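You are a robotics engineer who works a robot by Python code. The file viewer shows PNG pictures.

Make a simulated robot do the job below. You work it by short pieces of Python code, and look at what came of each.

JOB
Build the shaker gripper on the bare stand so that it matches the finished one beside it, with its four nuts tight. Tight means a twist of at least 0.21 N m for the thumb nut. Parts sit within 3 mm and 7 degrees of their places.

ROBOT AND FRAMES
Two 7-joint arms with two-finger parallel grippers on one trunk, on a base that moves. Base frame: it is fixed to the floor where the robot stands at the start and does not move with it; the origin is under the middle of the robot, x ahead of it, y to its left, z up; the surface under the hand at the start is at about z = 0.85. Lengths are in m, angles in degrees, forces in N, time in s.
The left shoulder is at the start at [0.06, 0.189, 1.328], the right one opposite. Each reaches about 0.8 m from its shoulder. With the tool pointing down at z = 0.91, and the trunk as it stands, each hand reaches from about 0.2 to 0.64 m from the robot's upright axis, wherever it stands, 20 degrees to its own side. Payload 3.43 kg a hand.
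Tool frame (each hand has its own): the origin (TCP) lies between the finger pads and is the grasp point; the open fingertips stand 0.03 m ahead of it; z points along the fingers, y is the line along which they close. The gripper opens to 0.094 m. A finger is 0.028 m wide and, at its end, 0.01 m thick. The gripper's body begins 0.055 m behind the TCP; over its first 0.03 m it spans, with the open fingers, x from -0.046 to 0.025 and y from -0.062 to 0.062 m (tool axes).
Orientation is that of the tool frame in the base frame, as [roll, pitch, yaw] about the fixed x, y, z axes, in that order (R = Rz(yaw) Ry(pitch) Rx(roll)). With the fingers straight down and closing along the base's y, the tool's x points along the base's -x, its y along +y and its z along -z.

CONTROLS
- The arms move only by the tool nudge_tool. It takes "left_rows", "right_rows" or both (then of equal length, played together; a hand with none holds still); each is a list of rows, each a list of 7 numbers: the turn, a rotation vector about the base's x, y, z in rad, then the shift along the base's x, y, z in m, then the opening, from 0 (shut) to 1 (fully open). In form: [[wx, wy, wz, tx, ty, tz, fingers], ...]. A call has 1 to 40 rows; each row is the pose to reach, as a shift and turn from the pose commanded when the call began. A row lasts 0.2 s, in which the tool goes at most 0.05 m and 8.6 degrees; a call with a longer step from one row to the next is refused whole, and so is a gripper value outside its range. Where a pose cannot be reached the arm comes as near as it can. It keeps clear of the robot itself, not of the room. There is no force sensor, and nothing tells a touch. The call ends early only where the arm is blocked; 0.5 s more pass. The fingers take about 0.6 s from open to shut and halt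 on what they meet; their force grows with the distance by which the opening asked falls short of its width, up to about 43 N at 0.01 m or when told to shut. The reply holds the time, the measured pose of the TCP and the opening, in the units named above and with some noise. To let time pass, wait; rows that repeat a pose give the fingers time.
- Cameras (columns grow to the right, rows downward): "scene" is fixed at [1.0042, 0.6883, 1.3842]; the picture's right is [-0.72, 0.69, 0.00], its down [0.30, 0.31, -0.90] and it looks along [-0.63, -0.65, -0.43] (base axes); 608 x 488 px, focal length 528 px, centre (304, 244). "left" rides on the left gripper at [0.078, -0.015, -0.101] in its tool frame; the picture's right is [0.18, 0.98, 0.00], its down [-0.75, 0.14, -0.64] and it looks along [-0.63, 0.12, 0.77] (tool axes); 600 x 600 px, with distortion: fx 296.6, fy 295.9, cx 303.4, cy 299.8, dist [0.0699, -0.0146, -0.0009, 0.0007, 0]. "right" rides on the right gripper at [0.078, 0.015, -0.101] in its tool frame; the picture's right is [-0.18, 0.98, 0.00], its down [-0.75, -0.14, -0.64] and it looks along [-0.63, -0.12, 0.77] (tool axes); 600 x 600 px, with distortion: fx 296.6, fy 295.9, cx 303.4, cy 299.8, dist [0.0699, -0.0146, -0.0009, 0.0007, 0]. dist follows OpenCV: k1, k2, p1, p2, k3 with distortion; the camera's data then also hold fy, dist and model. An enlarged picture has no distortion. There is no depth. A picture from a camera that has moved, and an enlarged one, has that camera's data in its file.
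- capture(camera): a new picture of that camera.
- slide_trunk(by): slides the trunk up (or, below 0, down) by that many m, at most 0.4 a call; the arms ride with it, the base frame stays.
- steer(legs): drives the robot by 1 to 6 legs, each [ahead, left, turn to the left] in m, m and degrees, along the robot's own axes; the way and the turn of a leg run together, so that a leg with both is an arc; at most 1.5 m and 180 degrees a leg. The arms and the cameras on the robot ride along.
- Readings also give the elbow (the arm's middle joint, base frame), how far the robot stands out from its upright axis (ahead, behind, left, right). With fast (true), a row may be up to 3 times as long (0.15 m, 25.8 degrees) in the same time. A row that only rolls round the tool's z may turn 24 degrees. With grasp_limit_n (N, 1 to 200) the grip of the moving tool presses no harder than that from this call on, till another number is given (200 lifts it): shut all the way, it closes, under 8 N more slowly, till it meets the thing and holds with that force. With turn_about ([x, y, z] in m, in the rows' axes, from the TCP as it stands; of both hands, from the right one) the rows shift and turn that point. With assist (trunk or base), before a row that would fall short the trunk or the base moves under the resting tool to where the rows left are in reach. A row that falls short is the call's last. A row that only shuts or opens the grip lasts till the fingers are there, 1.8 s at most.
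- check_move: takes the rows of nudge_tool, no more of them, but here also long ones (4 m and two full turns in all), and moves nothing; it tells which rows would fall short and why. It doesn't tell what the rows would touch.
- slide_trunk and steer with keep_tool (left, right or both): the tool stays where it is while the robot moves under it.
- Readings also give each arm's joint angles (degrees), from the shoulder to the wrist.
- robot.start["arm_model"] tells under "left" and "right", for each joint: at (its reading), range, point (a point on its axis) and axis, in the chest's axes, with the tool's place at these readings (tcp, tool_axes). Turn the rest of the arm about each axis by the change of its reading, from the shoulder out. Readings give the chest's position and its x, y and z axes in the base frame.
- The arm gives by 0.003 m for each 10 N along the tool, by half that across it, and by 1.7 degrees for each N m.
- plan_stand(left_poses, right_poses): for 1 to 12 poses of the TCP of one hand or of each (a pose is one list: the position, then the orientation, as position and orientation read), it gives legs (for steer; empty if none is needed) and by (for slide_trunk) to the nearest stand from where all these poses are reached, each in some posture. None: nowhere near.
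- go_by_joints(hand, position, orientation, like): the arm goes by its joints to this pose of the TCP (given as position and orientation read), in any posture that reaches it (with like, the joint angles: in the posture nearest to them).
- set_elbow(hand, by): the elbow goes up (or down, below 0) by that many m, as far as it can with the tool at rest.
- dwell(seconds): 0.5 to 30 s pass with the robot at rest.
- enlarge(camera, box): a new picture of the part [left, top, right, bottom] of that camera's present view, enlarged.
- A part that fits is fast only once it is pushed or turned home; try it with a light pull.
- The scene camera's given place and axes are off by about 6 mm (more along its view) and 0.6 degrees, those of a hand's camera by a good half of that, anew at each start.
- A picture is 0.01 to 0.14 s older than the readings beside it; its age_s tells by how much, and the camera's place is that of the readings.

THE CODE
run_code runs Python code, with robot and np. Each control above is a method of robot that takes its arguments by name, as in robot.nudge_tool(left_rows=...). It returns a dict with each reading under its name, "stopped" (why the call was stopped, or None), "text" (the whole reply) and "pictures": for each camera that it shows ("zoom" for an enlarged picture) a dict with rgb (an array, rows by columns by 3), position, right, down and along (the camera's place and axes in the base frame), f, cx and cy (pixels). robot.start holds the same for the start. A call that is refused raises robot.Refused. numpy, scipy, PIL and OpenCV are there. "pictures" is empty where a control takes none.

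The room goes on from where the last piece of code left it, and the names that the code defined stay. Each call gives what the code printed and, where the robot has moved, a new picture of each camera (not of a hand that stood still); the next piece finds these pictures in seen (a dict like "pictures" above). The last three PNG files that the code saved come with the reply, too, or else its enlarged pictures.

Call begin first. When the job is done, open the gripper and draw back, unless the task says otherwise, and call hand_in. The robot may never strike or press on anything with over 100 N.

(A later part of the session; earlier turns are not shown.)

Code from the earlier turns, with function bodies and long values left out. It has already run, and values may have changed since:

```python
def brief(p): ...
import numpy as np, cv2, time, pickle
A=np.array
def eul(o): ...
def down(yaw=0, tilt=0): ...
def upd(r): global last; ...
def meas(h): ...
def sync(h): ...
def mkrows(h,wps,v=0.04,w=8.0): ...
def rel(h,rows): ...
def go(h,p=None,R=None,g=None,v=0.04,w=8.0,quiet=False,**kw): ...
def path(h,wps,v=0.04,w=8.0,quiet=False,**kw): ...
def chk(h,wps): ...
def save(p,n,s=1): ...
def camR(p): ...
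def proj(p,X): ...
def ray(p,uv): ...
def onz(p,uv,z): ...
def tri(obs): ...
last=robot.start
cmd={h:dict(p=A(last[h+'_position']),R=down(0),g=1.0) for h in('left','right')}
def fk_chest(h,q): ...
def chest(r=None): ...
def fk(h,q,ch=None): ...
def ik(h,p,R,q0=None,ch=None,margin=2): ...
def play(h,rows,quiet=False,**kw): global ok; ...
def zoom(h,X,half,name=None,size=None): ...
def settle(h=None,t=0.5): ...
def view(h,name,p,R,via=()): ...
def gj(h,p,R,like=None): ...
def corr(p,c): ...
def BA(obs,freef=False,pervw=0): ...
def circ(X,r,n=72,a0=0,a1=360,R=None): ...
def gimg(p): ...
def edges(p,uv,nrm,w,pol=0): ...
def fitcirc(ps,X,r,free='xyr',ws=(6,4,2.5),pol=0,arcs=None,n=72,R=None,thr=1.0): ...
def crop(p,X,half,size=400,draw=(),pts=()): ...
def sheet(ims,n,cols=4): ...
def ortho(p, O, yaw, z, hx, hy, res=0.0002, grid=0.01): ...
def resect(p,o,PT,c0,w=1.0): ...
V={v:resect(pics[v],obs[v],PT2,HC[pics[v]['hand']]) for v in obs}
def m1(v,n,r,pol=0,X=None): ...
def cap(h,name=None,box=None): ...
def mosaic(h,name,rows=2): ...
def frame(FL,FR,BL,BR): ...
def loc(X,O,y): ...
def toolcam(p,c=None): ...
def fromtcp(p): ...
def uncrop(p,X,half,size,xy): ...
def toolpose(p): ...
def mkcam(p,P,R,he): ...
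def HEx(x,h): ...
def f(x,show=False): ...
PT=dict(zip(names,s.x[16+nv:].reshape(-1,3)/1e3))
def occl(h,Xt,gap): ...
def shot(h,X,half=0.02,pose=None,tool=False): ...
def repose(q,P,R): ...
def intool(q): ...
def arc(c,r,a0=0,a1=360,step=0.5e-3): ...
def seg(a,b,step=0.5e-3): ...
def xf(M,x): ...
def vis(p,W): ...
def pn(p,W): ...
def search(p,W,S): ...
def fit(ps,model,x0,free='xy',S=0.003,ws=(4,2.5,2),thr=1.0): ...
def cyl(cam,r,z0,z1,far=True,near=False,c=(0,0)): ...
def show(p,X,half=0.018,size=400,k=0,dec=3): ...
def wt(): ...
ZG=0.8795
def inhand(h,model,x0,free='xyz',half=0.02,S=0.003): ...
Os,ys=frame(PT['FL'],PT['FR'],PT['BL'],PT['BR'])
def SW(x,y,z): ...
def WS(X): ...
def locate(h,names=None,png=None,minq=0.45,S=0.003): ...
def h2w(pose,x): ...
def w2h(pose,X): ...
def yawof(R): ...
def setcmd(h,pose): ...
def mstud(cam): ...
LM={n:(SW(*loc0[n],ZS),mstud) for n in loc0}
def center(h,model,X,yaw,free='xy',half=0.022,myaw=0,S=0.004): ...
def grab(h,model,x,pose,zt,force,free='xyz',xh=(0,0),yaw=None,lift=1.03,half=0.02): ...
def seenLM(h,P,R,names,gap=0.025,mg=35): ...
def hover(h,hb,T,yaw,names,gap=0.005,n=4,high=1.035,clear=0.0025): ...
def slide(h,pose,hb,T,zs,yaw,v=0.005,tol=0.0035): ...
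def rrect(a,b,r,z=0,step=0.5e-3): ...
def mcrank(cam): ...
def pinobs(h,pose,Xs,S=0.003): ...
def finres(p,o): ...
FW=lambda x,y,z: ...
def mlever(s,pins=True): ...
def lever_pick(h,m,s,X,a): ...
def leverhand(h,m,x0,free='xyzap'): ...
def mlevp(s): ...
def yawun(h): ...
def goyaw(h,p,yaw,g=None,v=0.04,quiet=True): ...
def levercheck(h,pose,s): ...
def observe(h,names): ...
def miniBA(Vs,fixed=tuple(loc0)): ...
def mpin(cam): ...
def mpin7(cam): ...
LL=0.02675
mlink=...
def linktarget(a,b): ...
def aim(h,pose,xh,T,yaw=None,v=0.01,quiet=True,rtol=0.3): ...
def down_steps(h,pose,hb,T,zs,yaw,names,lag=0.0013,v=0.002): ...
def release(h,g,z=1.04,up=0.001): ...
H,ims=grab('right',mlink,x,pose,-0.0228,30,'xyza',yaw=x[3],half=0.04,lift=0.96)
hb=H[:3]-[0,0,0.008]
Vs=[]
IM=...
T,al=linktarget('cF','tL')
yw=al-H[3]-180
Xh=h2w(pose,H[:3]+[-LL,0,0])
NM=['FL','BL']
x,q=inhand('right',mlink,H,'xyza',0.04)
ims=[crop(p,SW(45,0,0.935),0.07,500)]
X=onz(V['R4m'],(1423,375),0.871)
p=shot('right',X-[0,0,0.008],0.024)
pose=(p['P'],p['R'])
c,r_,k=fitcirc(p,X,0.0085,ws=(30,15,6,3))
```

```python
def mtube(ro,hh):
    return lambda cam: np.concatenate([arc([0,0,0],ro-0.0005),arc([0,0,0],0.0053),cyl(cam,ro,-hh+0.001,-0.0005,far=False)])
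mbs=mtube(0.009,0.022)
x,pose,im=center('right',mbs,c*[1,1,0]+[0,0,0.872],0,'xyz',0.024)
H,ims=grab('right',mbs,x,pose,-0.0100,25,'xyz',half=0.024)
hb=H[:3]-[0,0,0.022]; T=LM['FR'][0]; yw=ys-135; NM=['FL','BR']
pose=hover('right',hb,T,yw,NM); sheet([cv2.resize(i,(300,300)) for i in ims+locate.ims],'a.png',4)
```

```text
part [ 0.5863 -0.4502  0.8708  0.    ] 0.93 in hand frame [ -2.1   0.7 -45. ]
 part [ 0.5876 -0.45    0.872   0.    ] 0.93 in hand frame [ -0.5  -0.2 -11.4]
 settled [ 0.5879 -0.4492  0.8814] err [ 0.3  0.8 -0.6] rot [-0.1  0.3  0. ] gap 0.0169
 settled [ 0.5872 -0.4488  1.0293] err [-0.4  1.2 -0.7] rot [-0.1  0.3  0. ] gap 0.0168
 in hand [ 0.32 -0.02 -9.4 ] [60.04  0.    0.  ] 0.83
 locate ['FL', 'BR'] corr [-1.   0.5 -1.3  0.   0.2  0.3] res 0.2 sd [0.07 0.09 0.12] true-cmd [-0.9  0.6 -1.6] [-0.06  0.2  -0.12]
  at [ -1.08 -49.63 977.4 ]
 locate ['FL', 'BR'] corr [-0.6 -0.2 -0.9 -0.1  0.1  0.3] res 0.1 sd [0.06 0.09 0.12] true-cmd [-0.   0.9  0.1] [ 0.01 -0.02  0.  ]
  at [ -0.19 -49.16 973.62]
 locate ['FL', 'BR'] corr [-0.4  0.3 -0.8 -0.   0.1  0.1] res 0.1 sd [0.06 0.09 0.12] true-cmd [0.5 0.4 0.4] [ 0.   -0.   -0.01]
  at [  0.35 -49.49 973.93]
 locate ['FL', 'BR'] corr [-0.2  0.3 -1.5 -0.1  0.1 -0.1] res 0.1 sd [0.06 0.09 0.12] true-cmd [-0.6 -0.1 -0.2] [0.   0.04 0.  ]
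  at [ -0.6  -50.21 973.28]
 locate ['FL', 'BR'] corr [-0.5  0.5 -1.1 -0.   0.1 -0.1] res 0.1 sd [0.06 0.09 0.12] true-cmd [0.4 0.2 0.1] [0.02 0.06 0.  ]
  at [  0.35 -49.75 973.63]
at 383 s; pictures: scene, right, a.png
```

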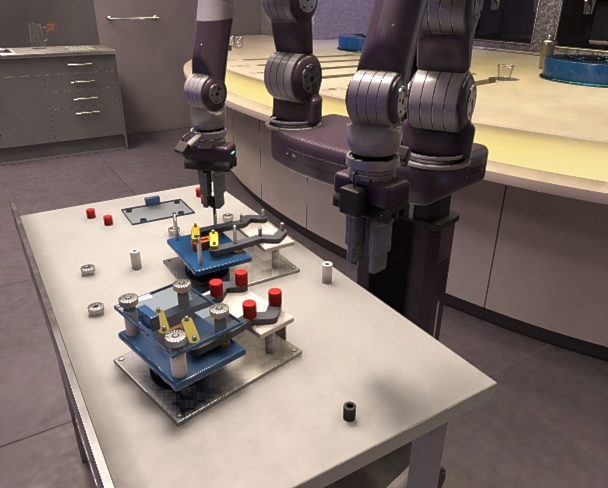

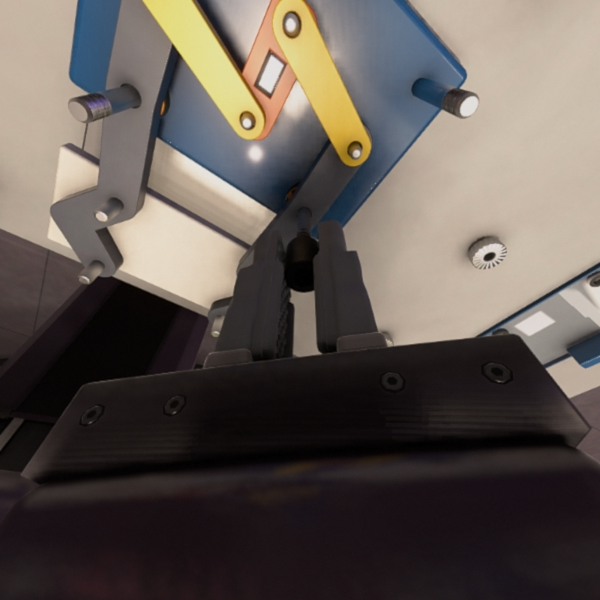

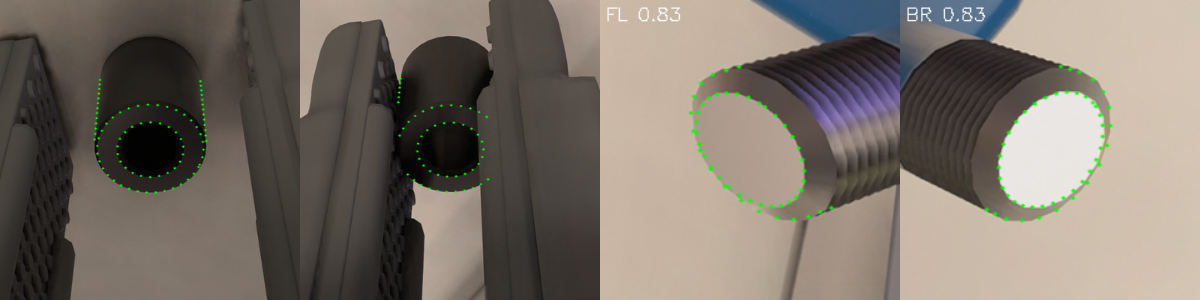

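```python
def insert(h,pose,hb,T,yaw,NM,NM2,zend):
    pose=down_steps(h,pose,hb,T,[T[2]+0.0003,T[2]-0.003,T[2]-0.010],yaw,NM,lag=0.0018)
    if h2w(pose,hb)[2]>T[2]-0.008: print('NOT ON'); return pose,False
    zs=list(np.arange(T[2]-0.022,zend+0.006,-0.014))+[zend+0.003,zend-0.0005]
    pose=down_steps(h,pose,hb,T,zs,yaw,NM2,lag=0.0022,v=0.004)
    return pose,h2w(pose,hb)[2]<zend+0.0025
pose,good=insert('right',pose,hb,T,yw,NM,['FL','BR','cF','tR','kL1'],0.9283)
x,q=inhand('right',mbs,H,'xyz',0.024); ims=[show(q,x[:3],0.024)]
if good:
    release('right',0.29,1.03); settle(); pose=locate('right',['FL','BR','BL']); X=SW(0,-50,0.95); p=shot('right',X,0.03,pose); x,k=fit(p,mbs,[*X,0],'xyz'); print(WS(x[:3]),k); ims.append(show(p,X,0.03))
sheet(ims,'a.png')
```

```text
locate ['FL', 'BR'] corr [-0.6 -0.4 -0.9 -0.2  0.1 -0.4] res 0.1 sd [0.06 0.09 0.12] true-cmd [ 0.2 -0.   0.2] [-0.   -0.06 -0.  ]
  want z 971.3 at [  0.25 -49.98 971.51]
 locate ['FL', 'BR'] corr [-0.8  0.5 -1.3  0.   0.2  0.3] res 0.1 sd [0.06 0.08 0.11] true-cmd [-0.  -0.2  0.3] [-0.04  0.01 -0.  ]
  want z 968.0 at [  0.   -50.19 968.31]
 locate ['FL', 'BR'] corr [-0.5  0.3 -0.5  0.   0.1  0.1] res 0.1 sd [0.05 0.08 0.11] true-cmd [-0.5 -0.3 -0.3] [-0.03 -0.09  0.01]
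  want z 961.0 at [ -0.42 -50.39 960.69]
 locate ['FL', 'BR', 'cF', 'tR', 'kL1'] corr [-1.8 -0.2 -0.3  1.2 -0.3 -0.1] res 9.1 sd [0.04 0.06 0.09] true-cmd [-0.1 -0.5  0.2] [ 0.14  0.05 -0.04]
  want z 949.0 at [  0.02 -50.44 949.19]
 locate ['BR', 'cF', 'tR', 'kL1'] corr [-0.7  0.3 -0.9  1.1  0.3 -1. ] res 8.8 sd [0.04 0.06 0.09] true-cmd [ 0.2  0.2 -0.7] [-0.05  0.03 -0.04]
  want z 935.0 at [  0.16 -49.82 934.3 ]
 locate ['BR', 'cF', 'tR', 'kL1'] corr [ 0.3  0.4 -1.1  1.2  1.  -1.2] res 9.5 sd [0.04 0.06 0.09] true-cmd [0.4 0.7 0.2] [-0.01 -0.   -0.  ]
  want z 931.3 at [  0.26 -49.26 931.54]
 locate ['BR', 'cF', 'tR', 'kL1'] corr [ 0.   0.6 -1.5  1.1  0.6 -0.8] res 9.1 sd [0.03 0.05 0.08] true-cmd [ 0.2 -0.2  0.6] [0.01 0.02 0.02]
  want z 927.8 at [  0.26 -50.19 928.37]
 in hand [  2.53  -0.64 -12.32] [60.04  0.    0.  ] 0.63
 locate ['FL', 'BR'] corr [-0.7 -0.1 -0.6 -0.   0.2  0.2] res 0.1 sd [0.09 0.11 0.15] true-cmd [-0.9 -1.1  0.3] [-0.04  0.13  0.06]
[ -0.48 -50.32 949.89] 0.84
at 395 s; pictures: scene, right, a.png
```

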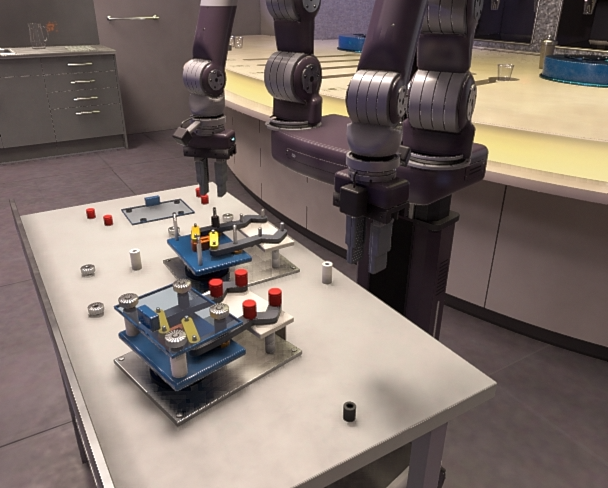

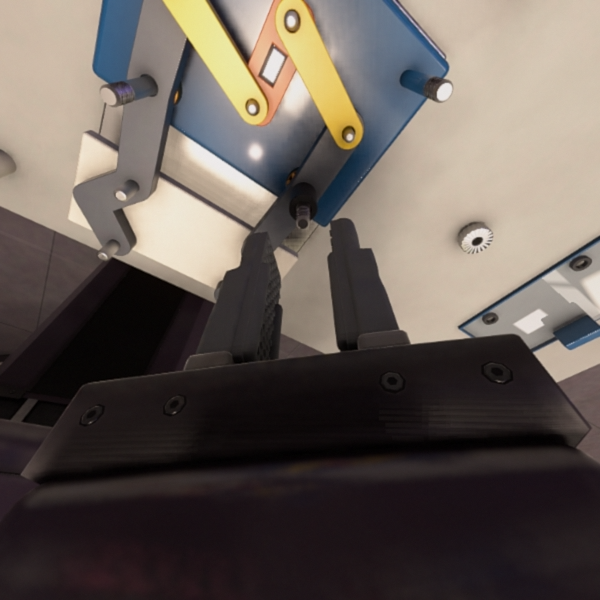

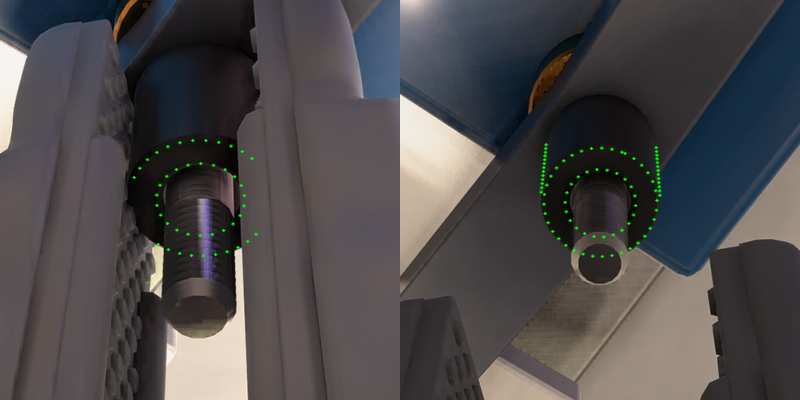

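```python
mws=mtube(0.0105,0.0415)
X=PT['ws1']*[1,1,0]+[0,0,0.8915]
goyaw('right',[X[0],X[1],1.04],-20,g=0.38); go('right',[X[0],X[1],0.935]); settle()
x,pose,im=center('right',mws,X,0,'xyz',0.035)
p=shot('right',X-[0,0,0.02],0.035,pose); im2=crop(p,X-[0,0,0.02],0.03,400,[arc(x[:3]-[0,0,d],0.0105)[::3,:3] for d in(0.0005,0.041)])
H,ims=grab('right',mws,x,pose,-0.0100,25,'xyz',half=0.03,lift=1.06)
hb=H[:3]-[0,0,0.0415]; T=LM['BR'][0]
print({y:seenLM('right',T-hb+[0,0,0.003],down(ys+y),['FL','FR','BL','tL','tR','cF','cB']) for y in range(-160,181,20)})
sheet([im2]+ims,'a.png')
```

```text
right t 400.5 p [ 0.5632 -0.259   0.9379] err mm [-0.4 -0.4  2.9] rot [0.  0.1 0.3] gap 0.0358
 part [ 0.5631 -0.2599  0.8904  0.    ] 0.9 in hand frame [  0.1  -1.4 -46. ]
 part [ 0.5637 -0.2599  0.8904  0.    ] 0.89 in hand frame [  0.1   1.  -12.4]
 settled [ 0.5622 -0.2589  0.9011] err [-1.5  1.   0.7] rot [-0.1  0.1 -0.1] gap 0.0192
 settled [ 0.5632 -0.2611  1.0608] err [-0.5 -1.2  0.8] rot [-0.1  0.1 -0.1] gap 0.0199
 in hand [  0.29  -0.03 -10.15] [19.79  0.    0.  ] 0.8
{-160: ['FL', 'BL', 'tL', 'cF', 'cB'], -140: ['FL', 'tL', 'cF', 'cB'], -120: ['FR', 'tL', 'cF', 'cB'], -100: ['FR', 'tR', 'cF', 'cB'], -80: ['FR', 'tR', 'cF', 'cB'], -60: ['FR', 'tR', 'cB'], -40: ['FR', 'tR', 'cB'], -20: ['tR', 'cB'], 0: ['tL', 'tR', 'cF', 'cB'], 20: ['BL', 'tL', 'tR', 'cF', 'cB'], 40: ['FR', 'BL', 'tL', 'tR', 'cF', 'cB'], 60: ['FL', 'FR', 'tL', 'tR', 'cF'], 80: ['FR', 'tR', 'cF'], 100: ['FR'], 120: ['cB'], 140: ['cF'], 160: ['BL', 'tR'], 180: ['FR', 'BL', 'tL', 'tR']}
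at 407 s; pictures: scene, right, a.png
```

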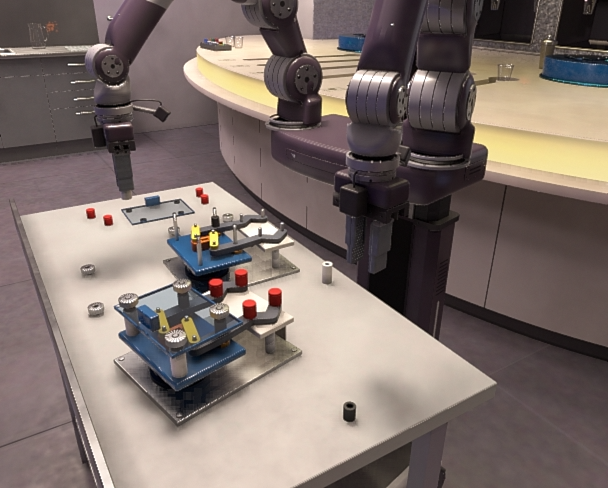

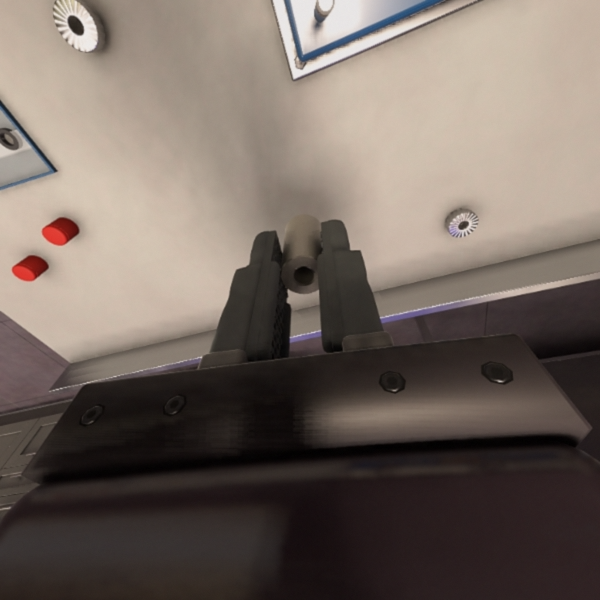

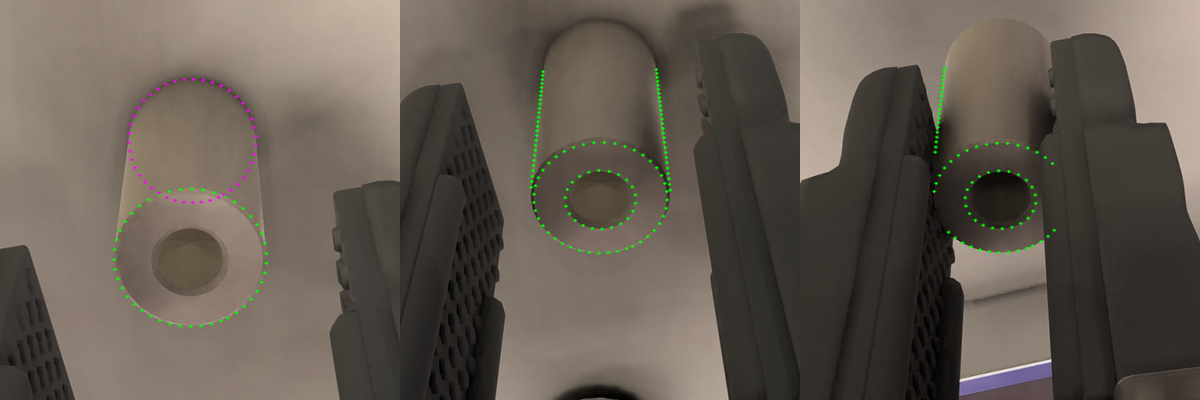

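```python
def bottom(h,H,ro,hh):
    q=intool(shot(h,[-H[0],H[1],-H[2]+hh],0.018,tool=True))
    x,k=fit(q,lambda cam: cyl(cam,ro,0.0005,0.006,far=False,near=True),[H[0],H[1],H[2]-hh,0],'xy',S=0.0015); print(' bottom',np.round(x[:3]*1e3,2),k); return x[:3],show(q,x[:3])
hb2,im=bottom('right',H,0.0105,0.0415); hb=hb2
yw=ys+45; NM=['FR','BL','FL']; print(seenLM('right',T-hb+[0,0,0.003],down(yw),NM))
pose=hover('right',hb,T,yw,NM,high=1.06,n=3); sheet([cv2.resize(i,(300,300)) for i in [im]+locate.ims],'a.png',4)
```

```text
bottom [  0.2    0.04 -51.65] 0.93
['FR']
 locate ['FR', 'BL', 'FL'] corr [-0.2  0.7 -1.6 -0.5  0.1 -0.5] res 0.4 sd [0.1  0.13 0.26] true-cmd [ 0.7  0.7 -0.5] [-0.02  0.24 -0.16]
  at [ 82.3  -65.22 978.55]
 locate ['FR', 'FL'] corr [-0.6  1.2 -0.8 -0.4  0.  -0.5] res 0.4 sd [0.1  0.16 0.32] true-cmd [-0.6  0.2  0.3] [ 0.01 -0.09  0.01]
  at [ 81.42 -65.96 973.79]
 locate ['FR', 'FL'] corr [-0.6  1.  -0.7 -0.3  0.  -0.3] res 0.3 sd [0.1  0.16 0.31] true-cmd [0.5 0.3 0.5] [-0.01 -0.01 -0.01]
  at [ 82.48 -65.59 973.99]
 locate ['FR', 'FL'] corr [ 0.2  0.7 -0.5 -0.3 -0.  -0.7] res 0.3 sd [0.1  0.16 0.31] true-cmd [ 0.3  0.4 -0.4] [0.   0.11 0.02]
  at [ 82.1  -65.52 973.09]
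at 414 s; pictures: scene, right, a.png
```

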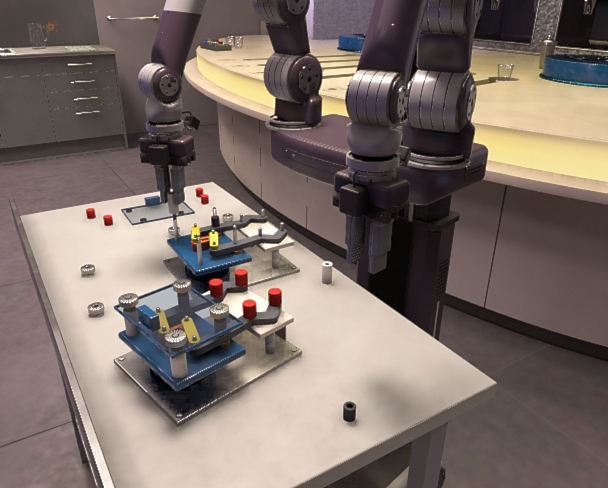

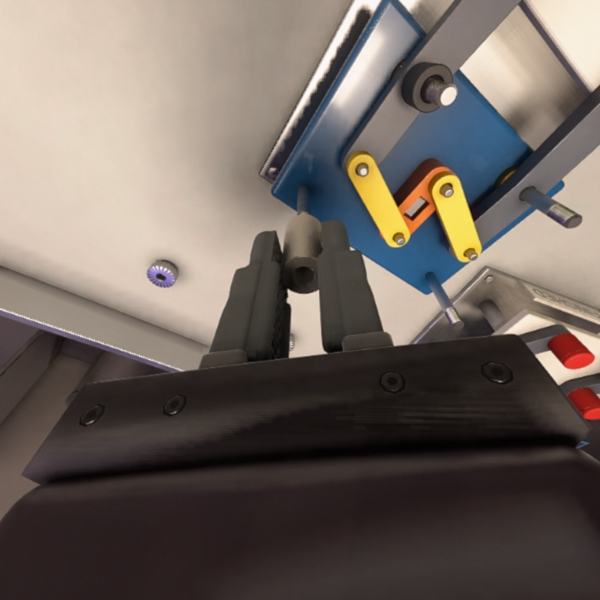

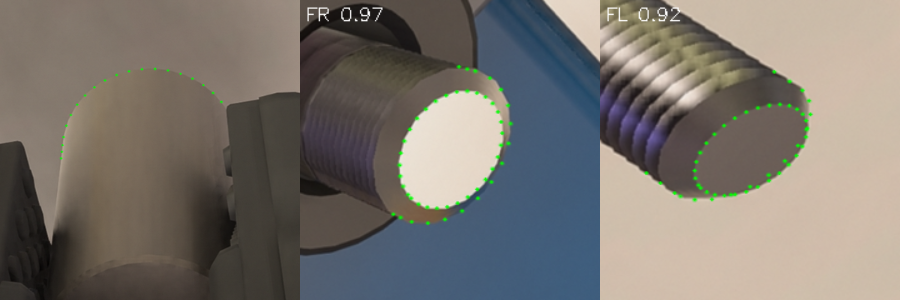

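```python
def refresh(h,pose,names):
    for n in seenLM(h,pose[0],pose[1],names,last[h+'_finger_gap'],18):
        X,m=LM[n]; p=shot(h,X,0.009,pose); x,k=fit(p,m,[*X,0],S=0.002)
        print(' ',n,WS(x[:3]),'moved',np.round(np.linalg.norm(x[:3]-X)*1e3,2),k)
        if k>0.55: LM[n]=(x[:3],m)
refresh('right',pose,['cF','cB','tR','tL'])
pose,good=insert('right',pose,hb,T,yw,NM,['FR','FL','cF','tR','cB'],0.9088)
ims=[]
if good:
    release('right',0.31,1.03); settle(); pose=locate('right',['FL','FR','BL','BR']); X=SW(82,-66,0.95); p=shot('right',X,0.03,pose); x,k=fit(p,mws,[*X,0],'xyz'); print(WS(x[:3]),k); ims.append(show(p,X,0.03))
sheet(ims or locate.ims,'a.png')
```

```text
cF [ 25.96  -0.04 943.72] moved 0.67 0.72
  cB [ 64.03   0.39 943.83] moved 0.84 0.87
  tR [ 44.71 -50.   943.73] moved 0.22 1.0
  tL [ 45.17  50.37 943.71] moved 0.21 0.69
 locate ['FR', 'FL'] corr [-0.3  1.1 -0.7 -0.4  0.  -0.5] res 0.4 sd [0.1  0.16 0.31] true-cmd [-0.3 -0.8  0.9] [-0.05 -0.03  0.  ]
  want z 971.3 at [ 81.9  -66.87 972.15]
 locate ['FR', 'FL'] corr [-0.1  0.9 -0.7 -0.4 -0.  -0.6] res 0.4 sd [0.09 0.16 0.31] true-cmd [ 0.3  0.1 -0.5] [ 0.02 -0.07 -0.  ]
  want z 968.0 at [ 82.38 -65.82 967.5 ]
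 locate ['FR'] corr [-0.5  0.9  0.4  0.1  0.1 -0.1] res 0.1 sd [0.09 0.37 0.78] true-cmd [-0.9 -0.1 -0.1] [0.05 0.02 0.  ]
  want z 961.0 at [ 81.11 -66.26 960.89]
 locate ['FR', 'cF', 'tR', 'cB'] corr [ 1.   0.6 -0.6 -0.3  0.2 -0.5] res 0.4 sd [0.07 0.12 0.21] true-cmd [-0.9 -0.3 -1.1] [0.01 0.04 0.  ]
  want z 949.0 at [ 81.17 -66.5  947.91]
 locate ['FR', 'cF', 'tR', 'cB'] corr [-0.5  1.1 -1.2 -0.6  0.6 -0.6] res 0.6 sd [0.06 0.11 0.19] true-cmd [-0.1  0.7 -0.2] [-0.14  0.11 -0.04]
  want z 935.0 at [ 81.64 -65.49 934.8 ]
 locate ['FR', 'cF', 'tR', 'cB'] corr [-0.2  1.2 -0.7 -0.9  0.2 -0.7] res 1.0 sd [0.05 0.1  0.16] true-cmd [ 0.4 -0.1  0.5] [0.06 0.06 0.02]
  want z 921.0 at [ 82.31 -66.02 921.51]
 locate ['FR', 'cF', 'tR', 'cB'] corr [-0.5  1.3 -0.3 -1.2  0.3 -1. ] res 1.2 sd [0.05 0.1  0.15] true-cmd [-0.2 -0.1  0.1] [ 0.02 -0.17 -0.01]
  want z 911.8 at [ 81.94 -66.13 911.9 ]
 locate ['FR', 'cF', 'tR', 'cB'] corr [-0.3  0.7 -1.2 -0.6  0.7 -0.7] res 0.7 sd [0.05 0.1  0.14] true-cmd [0.2 0.5 0.5] [-0.01  0.11 -0.01]
  want z 908.3 at [ 81.96 -65.54 908.78]
 locate ['FL', 'FR', 'BL', 'BR'] corr [-0.2  1.1 -2.  -0.4  0.2 -1. ] res 0.4 sd [0.1  0.1  0.17] true-cmd [ 0.3  1.2 -0.3] [-0.06  0.01  0.01]
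[ 82.24 -65.51 950.43] 0.87
at 428 s; pictures: scene, right, a.png
```

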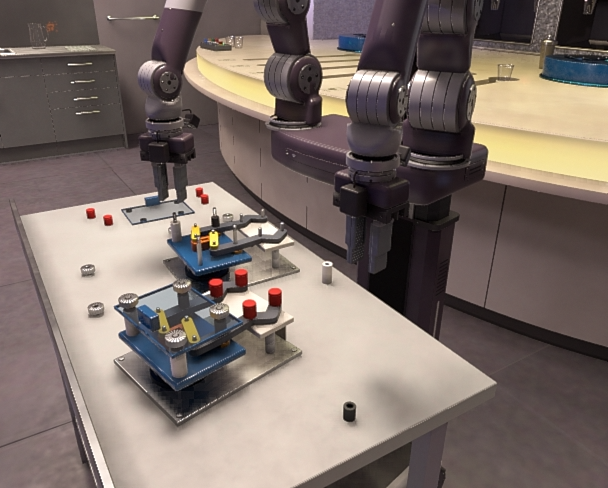

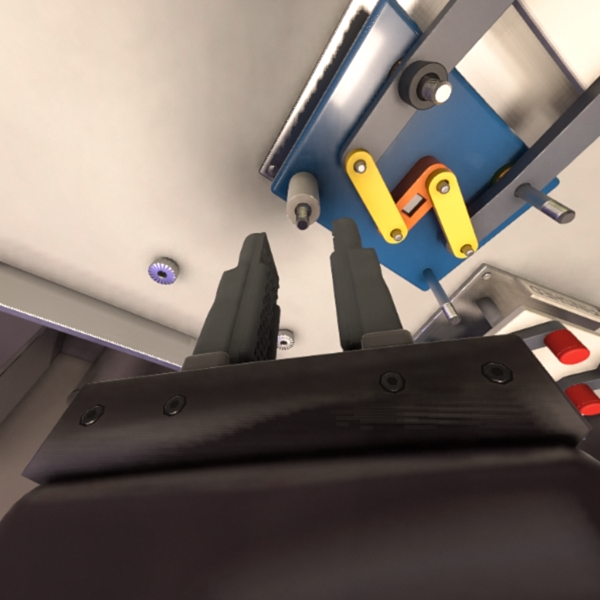

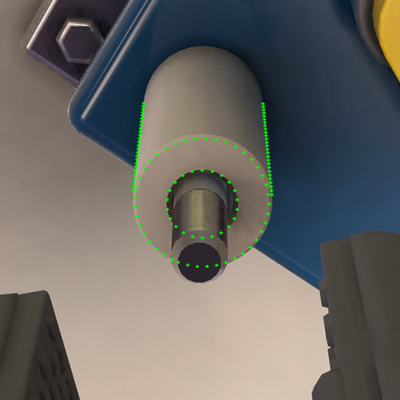

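```python
goyaw('right',[0.50,-0.47,1.05],-20)
sync('left'); X=A([0.5687,0.3454,0.872])
goyaw('left',[X[0],X[1],1.03],0,g=0.34); go('left',[X[0],X[1],ZG+0.035]); settle()
x,pose,im=center('left',mbs,X,0,'xy',0.024,S=0.006)
H,ims=grab('left',mbs,x,pose,-0.0100,25,'xyz',half=0.024,lift=1.05)
hb=H[:3]-[0,0,0.022]; T=LM['FL'][0]; yw=ys+140; NM=['FR','BL']
goyaw('left',[0.47,0.10,1.05],70)
pose=hover('left',hb,T,yw,NM,n=3); print(last['left_joint angles']); sheet([cv2.resize(i,(300,300)) for i in [im]+ims+locate.ims],'a.png',5)
```

```text
left t 433.5 p [0.5678 0.3456 0.9141] err mm [-0.9  0.2 -0.4] rot [0.4 0.1 0.1] gap 0.0321
 part [0.5687 0.3463 0.872  0.    ] 0.74 in hand frame [  1.   -0.8 -41.6]
 part [0.5698 0.3457 0.8708 0.    ] 0.89 in hand frame [  1.    0.3 -14.9]
 settled [0.5713 0.3451 0.8807] err [ 1.5 -0.6 -0.1] rot [0.1 0.3 0. ] gap 0.0163
 settled [0.5713 0.3434 1.0489] err [ 1.5 -2.3 -1.1] rot [-0.1  0.1  0. ] gap 0.0163
 in hand [-1.14 -0.04 -9.42] [-0.05  0.    0.  ] 0.77
 locate ['FR', 'BL'] corr [ 0.4  0.  -0.1  0.1 -0.1  0.3] res 0.1 sd [0.08 0.08 0.12] true-cmd [-0.2 -1.2 -0.8] [ 0.1   0.2  -0.09]
  at [ -0.04  48.81 978.24]
 locate ['FR', 'BL'] corr [ 0.4 -0.4 -0.5 -0.   0.1 -1.3] res 0.3 sd [0.08 0.08 0.12] true-cmd [ 0.2  0.4 -0. ] [0.02 0.05 0.03]
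  at [  0.1   50.43 973.48]
 locate ['FR', 'BL'] corr [ 0.4 -0.4 -0.5 -0.1  0.1 -1.3] res 0.3 sd [0.08 0.08 0.12] true-cmd [ 0.2  0.3 -0. ] [-0. -0. -0.]
  at [  0.17  50.38 973.48]
 locate ['FR', 'BL'] corr [ 0.4 -0.7 -0.5 -0.1  0.1 -1.4] res 0.4 sd [0.08 0.08 0.12] true-cmd [-0.7 -0.4  0.3] [ 0.03 -0.04 -0.01]
  at [ -0.62  49.52 973.81]
[-45.1, 23.7, 28.8, 98.2, 0.2, 29.4, 172.1]
at 450 s; pictures: scene, right, left, a.png
```

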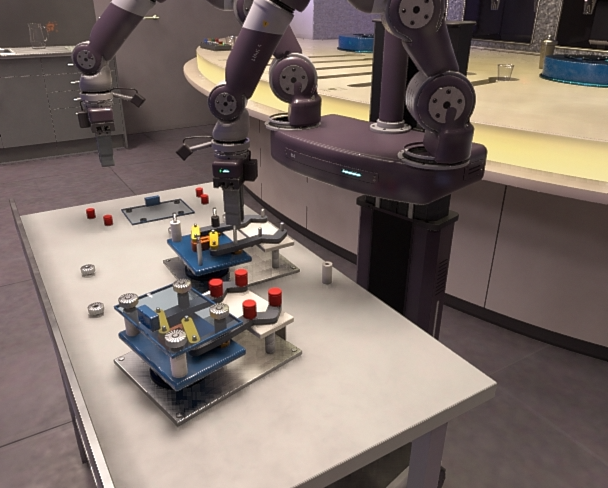

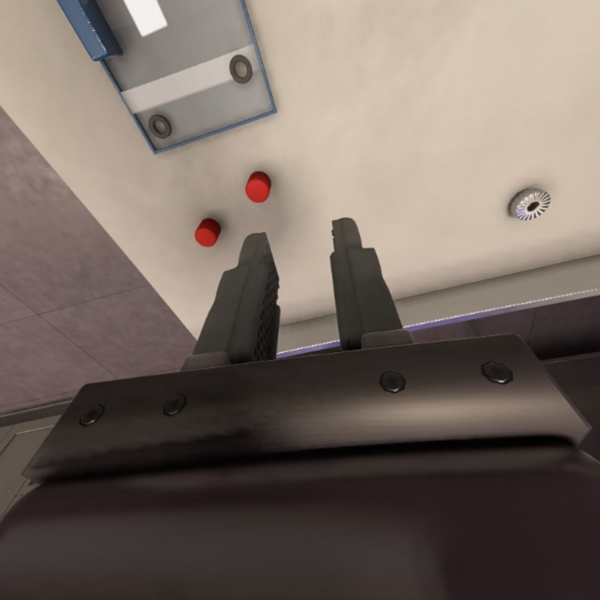

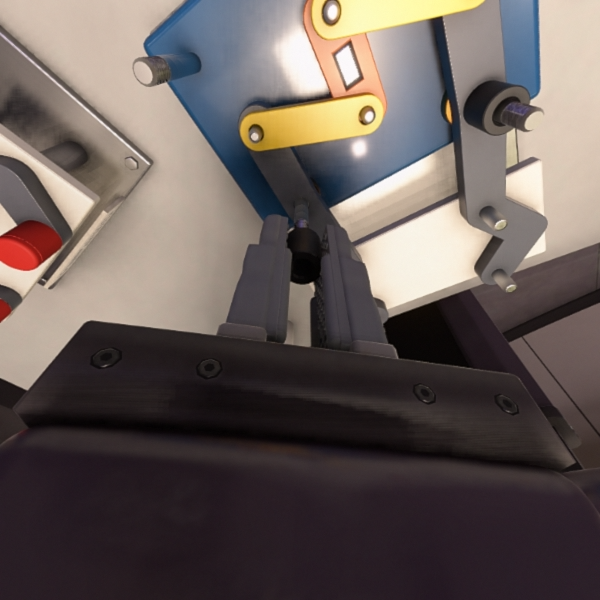

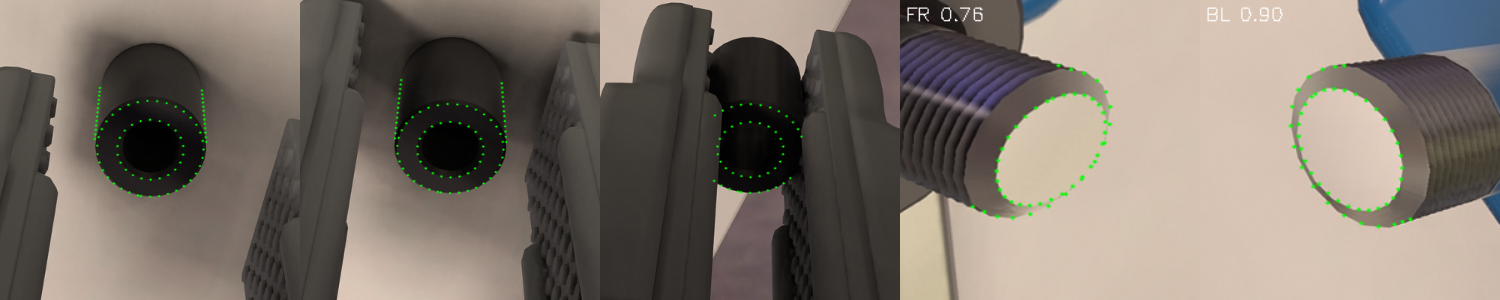

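```python
hb2,im=bottom('left',H,0.009,0.022); hb=(hb+hb2)/2
yw=ys+132; go('left',cmd['left']['p']+[0,0,0.006],quiet=True)
pose=hover('left',hb,T,yw,NM,n=3,high=1.01)
pose,good=insert('left',pose,hb,T,yw,NM,['FR','BL','cF','tL'],0.9283)
ims=[im]
if good:
    release('left',0.29,1.03); settle(); pose=locate('left',['FR','BR','BL']); X=SW(0,50,0.95); p=shot('left',X,0.03,pose); x,k=fit(p,mbs,[*X,0],'xyz'); print(WS(x[:3]),k); ims.append(show(p,X,0.03))
sheet(ims,'a.png')
```

```text
bottom [ -1.14  -0.05 -31.42] 1.0
 locate ['FR', 'BL'] corr [ 0.  -0.6 -0.5 -0.   0.1 -0.5] res 0.2 sd [0.08 0.08 0.12] true-cmd [-0.2  0.3  0.2] [-0.26 -0.47  0.1 ]
  at [  0.02  50.17 979.25]
 locate ['FR', 'BL'] corr [ 0.6 -0.5 -0.1 -0.1  0.1 -1.3] res 0.4 sd [0.08 0.07 0.12] true-cmd [-0.6 -0.8 -0.5] [ 0.23 -0.06  0.1 ]
  at [ -0.44  49.17 973.  ]
 locate ['FR', 'BL'] corr [ 0.8 -0.1 -0.7  0.   0.  -0.7] res 0.3 sd [0.08 0.07 0.12] true-cmd [ 0.4 -0.3  0.6] [-0.06 -0.02  0.01]
  at [  0.48  49.82 974.13]
 locate ['FR', 'BL'] corr [ 0.1  0.1 -0.7  0.   0.1 -0.7] res 0.2 sd [0.08 0.07 0.12] true-cmd [-0.1  0.1 -0.2] [ 0.02 -0.04 -0.01]
  at [ -0.06  50.09 973.3 ]
 locate ['FR', 'BL'] corr [ 0.4 -0.6 -1.   0.   0.1 -0.9] res 0.3 sd [0.08 0.07 0.12] true-cmd [-0.6  0.6 -0.1] [0.04 0.01 0.  ]
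  want z 971.3 at [ -0.77  50.45 971.17]
 locate ['FR', 'BL'] corr [ 0.1 -0.7 -0.5 -0.1  0.1 -1.2] res 0.3 sd [0.07 0.07 0.11] true-cmd [-0.1  0.1  0.4] [-0.03  0.05  0.01]
  want z 968.0 at [ -0.17  50.06 968.39]
 locate ['FR', 'BL'] corr [-0.1 -0.  -0.1 -0.   0.1 -0.6] res 0.1 sd [0.07 0.06 0.11] true-cmd [-0.  -0.2 -0.1] [-0.    0.03 -0.01]
  want z 961.0 at [ -0.   49.8 960.9]
 locate ['FR', 'BL', 'cF', 'tL'] corr [ 0.5  0.8 -0.9  0.1  0.5 -0.6] res 2.6 sd [0.06 0.05 0.09] true-cmd [0.5 0.3 0.3] [0.   0.01 0.03]
  want z 949.0 at [  0.43  50.4  949.3 ]
 locate ['BL', 'cF', 'tL'] corr [ 1.2 -0.3 -1.3  0.5  0.4  0. ] res 3.0 sd [0.04 0.07 0.12] true-cmd [ 0.4  0.1 -0.5] [ 0.05 -0.04  0.02]
  want z 935.0 at [  0.4   50.24 934.5 ]
 locate ['BL', 'cF', 'tL'] corr [ 0.4 -0.4 -0.9  0.5  0.4 -0. ] res 3.1 sd [0.04 0.07 0.11] true-cmd [-0.5 -0.1  0.4] [-0.04  0.04 -0.02]
  want z 931.3 at [ -0.53  49.79 931.65]
 locate ['BL', 'cF', 'tL'] corr [ 0.4 -0.  -0.1  0.5  0.5 -0.2] res 2.8 sd [0.04 0.06 0.11] true-cmd [-0.2 -0.4  0.3] [0.06 0.02 0.01]
  want z 927.8 at [ -0.13  49.55 928.11]
 locate ['FR', 'BL'] corr [-0.   0.5 -0.   0.   0.  -0.5] res 0.2 sd [0.1  0.1  0.15] true-cmd [ 0.9 -0.2  1.3] [ 0.1   0.04 -0.03]
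[ -0.15  49.76 949.42] 0.82
at 468 s; pictures: scene, left, a.png
```

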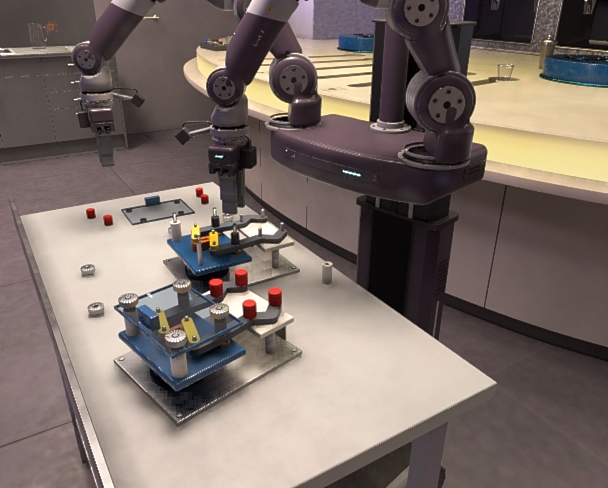

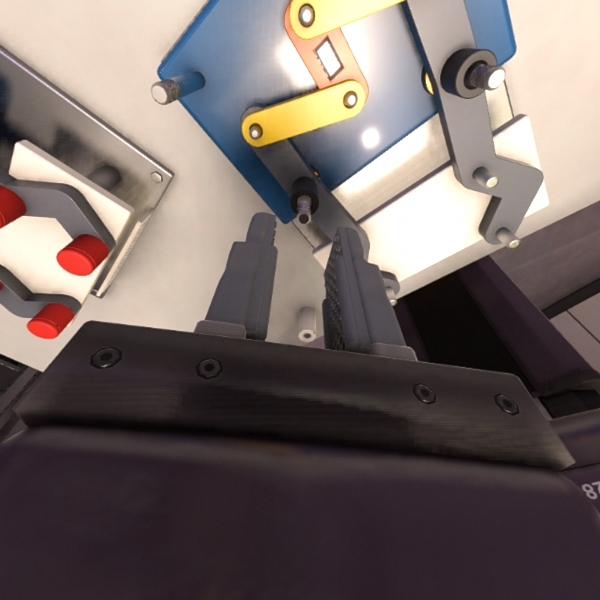

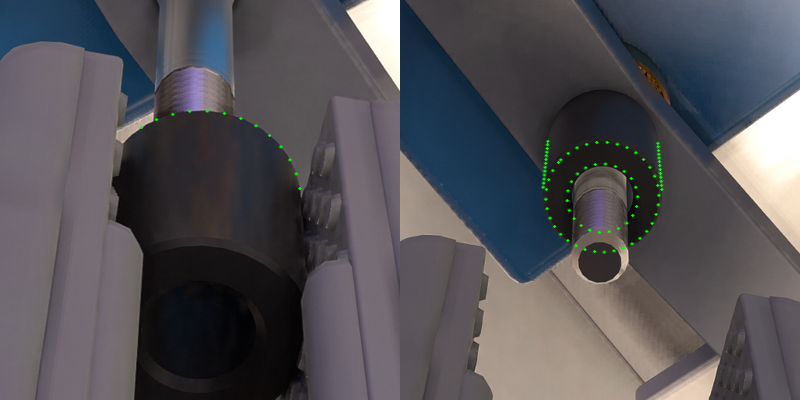

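```python
goyaw('left',[0.44,0.06,1.06],100)
X=A([0.3124,0.0632,0.8905])
for y in(120,100,60,0): print(y,chk('left',[([0.40,0.06,1.04],down(y),None),([X[0],X[1],1.02],None,None),([X[0],X[1],0.90],None,None)]),ik('left',X+[0,0,0.01],down(y)))
sc2=cap('scene')
# chest front edge, seen from the scene camera
for z in(1.0,1.05,1.1): print(z,[np.round(onz(sc2,uv,z),3) for uv in((272,145),(345,165),(425,175),(272,165),(425,205))])
```

```text
120 left hand would fall short: row 2, 3 (row 2: the arm would meet the robot's body; short by 0.013 m and 0.0 degrees; another posture of the arm reaches the last pose; with assist the robot looks for a place from which the rows are in reach) (array([-42.036 ,  16.2761,  57.9878, 116.1852,   0.1201, -10.4218, 161.8148]), 0.0002391741668967329)
100 left hand would fall short: row 2, 3 (row 2: the arm would meet the robot's body; short by 0.012 m and 0.0 degrees; another posture of the arm reaches the last pose; with assist the robot looks for a place from which the rows are in reach) (array([-42.029 ,  16.3174,  57.9374, 116.2187,   0.1196, -10.4463, 141.8083]), 0.00014454976084725792)
60 left hand would fall short: row 3, 4 (row 3: the arm would meet the robot's body; short by 0.012 m and 0.0 degrees; another posture of the arm reaches the last pose; with assist the robot looks for a place from which the rows are in reach) (array([-42.0148,  16.4006,  57.8353, 116.2815,   0.1187, -10.4902, 101.7949]), 0.00019313063262192535)
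0 left hand would fall short: row 6 (row 6: the arm would meet the robot's body; short by 0.119 m and 0.0 degrees; the last pose is in reach with the trunk moved by 0.05 m; with assist the robot looks for a place from which the rows are in reach) (array([-42.0046,  16.5284,  57.6775, 116.3688,   0.1175, -10.5474,  41.786 ]), 0.0005276510292319035)
1.0 [array([ 0.049, -0.435,  1.   ]), array([ 0.044, -0.161,  1.   ]), array([-0.031,  0.024,  1.   ]), array([ 0.176, -0.288,  1.   ]), array([0.135, 0.137, 1.   ])]
1.05 [array([ 0.173, -0.289,  1.05 ]), array([ 0.169, -0.051,  1.05 ]), array([0.103, 0.11 , 1.05 ]), array([ 0.284, -0.161,  1.05 ]), array([0.248, 0.209, 1.05 ])]
1.1 [array([ 0.297, -0.143,  1.1  ]), array([0.294, 0.06 , 1.1  ]), array([0.238, 0.197, 1.1  ]), array([ 0.391, -0.034,  1.1  ]), array([0.361, 0.281, 1.1  ])]
at 469 s; pictures: scene, left
```

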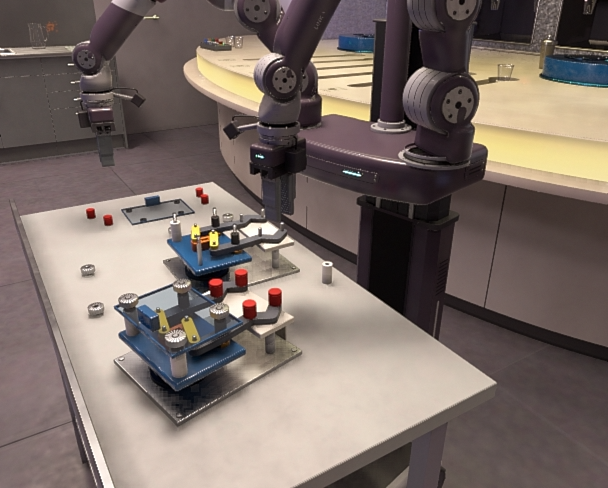

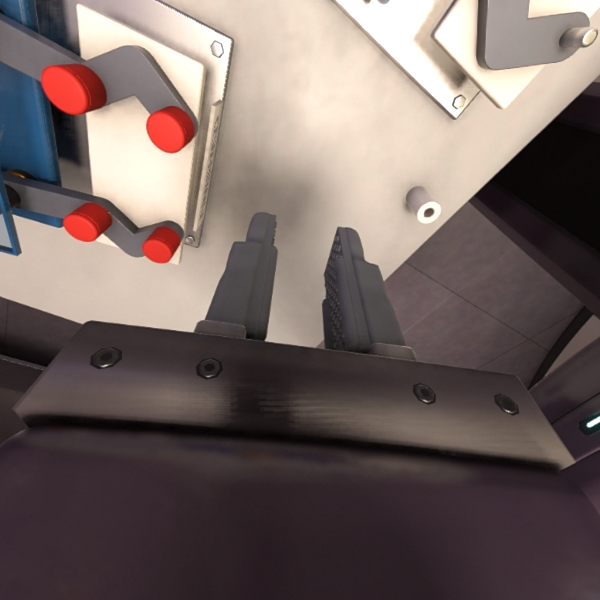

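```python
goyaw('left',[0.47,0.25,1.06],0)
X=PT['red1']*[1,1,0]+[0,0,0.872]
goyaw('right',[X[0],X[1],1.03],10,g=0.40); go('right',[X[0],X[1],ZG+0.035]); settle()
def mcap(cam): return np.concatenate([cyl(cam,0.011,-0.0215,-0.003,far=False,near=True)])
p=shot('right',X-[0,0,0.01],0.024); pose=(p['P'],p['R']); x,k=fit(p,mcap,[*X,0],'xy',S=0.005,ws=(6,4,3,2)); print(x,k)
x2,k=fit(p,mcap,x,'xyz',S=0,ws=(6,4,3,2)); print(x2,k,p['P'])
save(crop(p,x[:3]-[0,0,0.01],0.022,700,[fit.W[0][::2],arc(x[:3],0.009)[::2,:3],arc(x[:3]-[0,0,0.002],0.011)[::2,:3]]),'a.png')
```

```text
right t 475.1 p [ 0.4995 -0.5235  0.9147] err mm [ 0.6 -0.7  0.2] rot [ 0.4 -0.   0.1] gap 0.0376
[ 0.4986 -0.523   0.872   0.      0.      0.    ] 1.0
[ 0.4991 -0.523   0.8707  0.      0.      0.    ] 1.0 [ 0.5004 -0.524   0.9142]
at 476 s; pictures: scene, right, left, a.png
```

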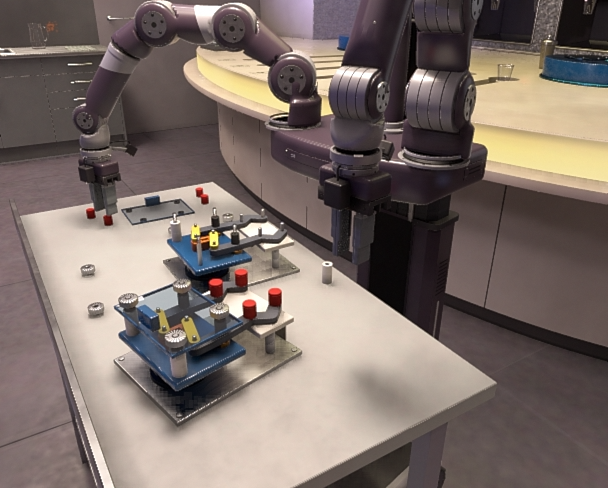

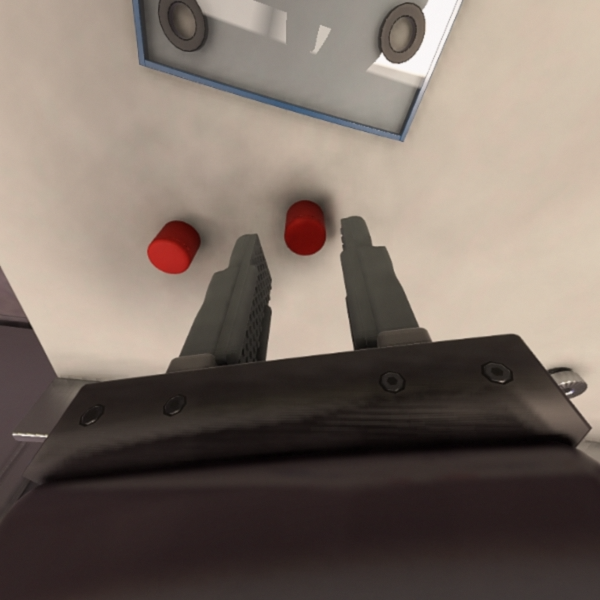

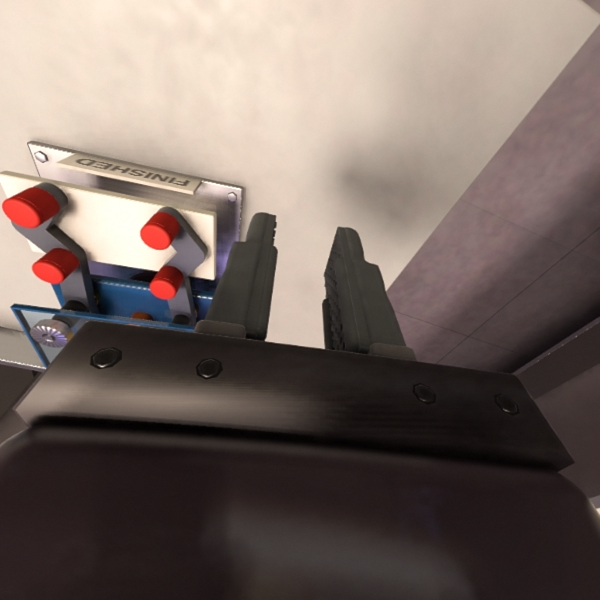

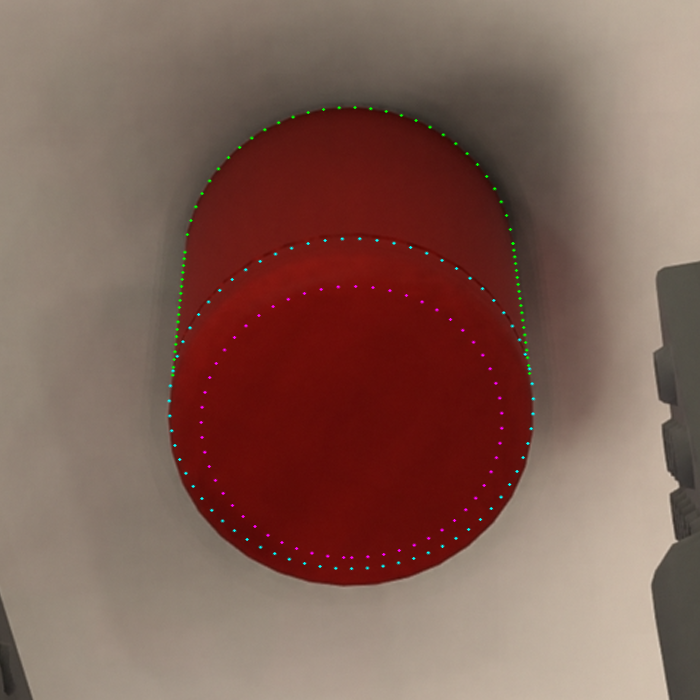

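```python
def mcap(cam): return cyl(cam,0.01093,-0.0215,-0.003,far=False,near=True)
def grabcap(h,X,yaw,lift=1.04):
    x,pose,im=center(h,mcap,[X[0],X[1],0.8717],0,'xy',0.024,S=0.005)
    aim(h,pose,A([0,0,-0.013]),x[:3]); settle(); x,pose,im=center(h,mcap,x[:3],0,'xy',0.024,S=0.002); aim(h,pose,A([0,0,-0.010]),x[:3])
    go(h,g=0,grasp_limit_n=40,quiet=True); settle(h); zs=[toolpose(cap(h))[0][2]]
    go(h,cmd[h]['p']+[0,0,0.005],v=0.005,quiet=True); settle(); zs.append(toolpose(cap(h))[0][2]-0.005)
    go(h,cmd[h]['p']+[0,0,0.015],v=0.01,quiet=True); go(h,cmd[h]['p']*[1,1,0]+[0,0,lift],quiet=True); settle()
    z1=0.8717-np.mean(zs); H1,q=inhand(h,mcap,[0,0,z1,0],'xyz',0.024); z=(z1+np.clip(H1[2],z1-0.0015,z1+0.0015))/2; print(' z by readings',np.round(A(zs),4),round(z1*1e3,2))
    H,k=fit(q,mcap,[H1[0],H1[1],z,0],'xy',S=0.002); print(' H',np.round(H[:3]*1e3,2),k); return H,[im,show(q,H[:3]-[0,0,0.01],0.024)]
H,ims=grabcap('right',X,10)
Vs=[];IM=[]
for P_,y_ in((SW(-10,-20,1.04),ys+90),(SW(-45,0,1.04),ys+175),(SW(-35,-25,1.04),ys+130)):
    goyaw('right',P_,y_); settle(); o,im=observe('right',list(LM)); Vs.append(o); IM+=im; print([a[0] for a in o])
miniBA(Vs); sheet(ims,'a.png'); sheet(IM,'b.png',10)
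```

```text
part [ 0.4986 -0.5231  0.8717  0.    ] 1.0 in hand frame [ -1.7   1.  -42.5]
 part [ 0.4977 -0.5229  0.8717  0.    ] 1.0 in hand frame [ -0.8  -0.6 -13. ]
 settled [ 0.4963 -0.5226  0.8818] err [-1.4  0.3  0.1] rot [ 0.1  0.2 -0.1] gap 0.0209
 in hand [  1.18  -0.14 -11.1 ] [0. 0. 0.] 1.0
 z by readings [0.8819 0.8823] -10.43
 H [  1.02  -0.09 -10.77] 1.0
['FL', 'FR', 'BR', 'cB', 'tR', 'kR1', 'kR2', 'kL2']
['FL', 'FR', 'cF', 'tL', 'kR1']
['FR', 'BL', 'cF', 'cB', 'tR', 'tL', 'kR1', 'kR2']
rms 0.6170710706121232
cB [ 64.15   0.47 943.81] [0.41 0.35 0.87] 2
cF [ 26.    -0.09 943.75] [0.08 0.12 0.39] 2
kL2 [-110.89   43.74  946.5 ] [0.35 0.94 1.16] 1
kR1 [-59.26 -44.62 945.93] [0.13 0.1  0.35] 3
kR2 [-110.82  -45.25  947.23] [0.51 0.43 1.17] 2
tL [ 45.05  49.91 944.13] [0.14 0.24 0.48] 2
tR [ 44.57 -50.17 944.51] [0.29 0.15 0.84] 2
at 492 s; pictures: scene, right, a.png, b.png
```

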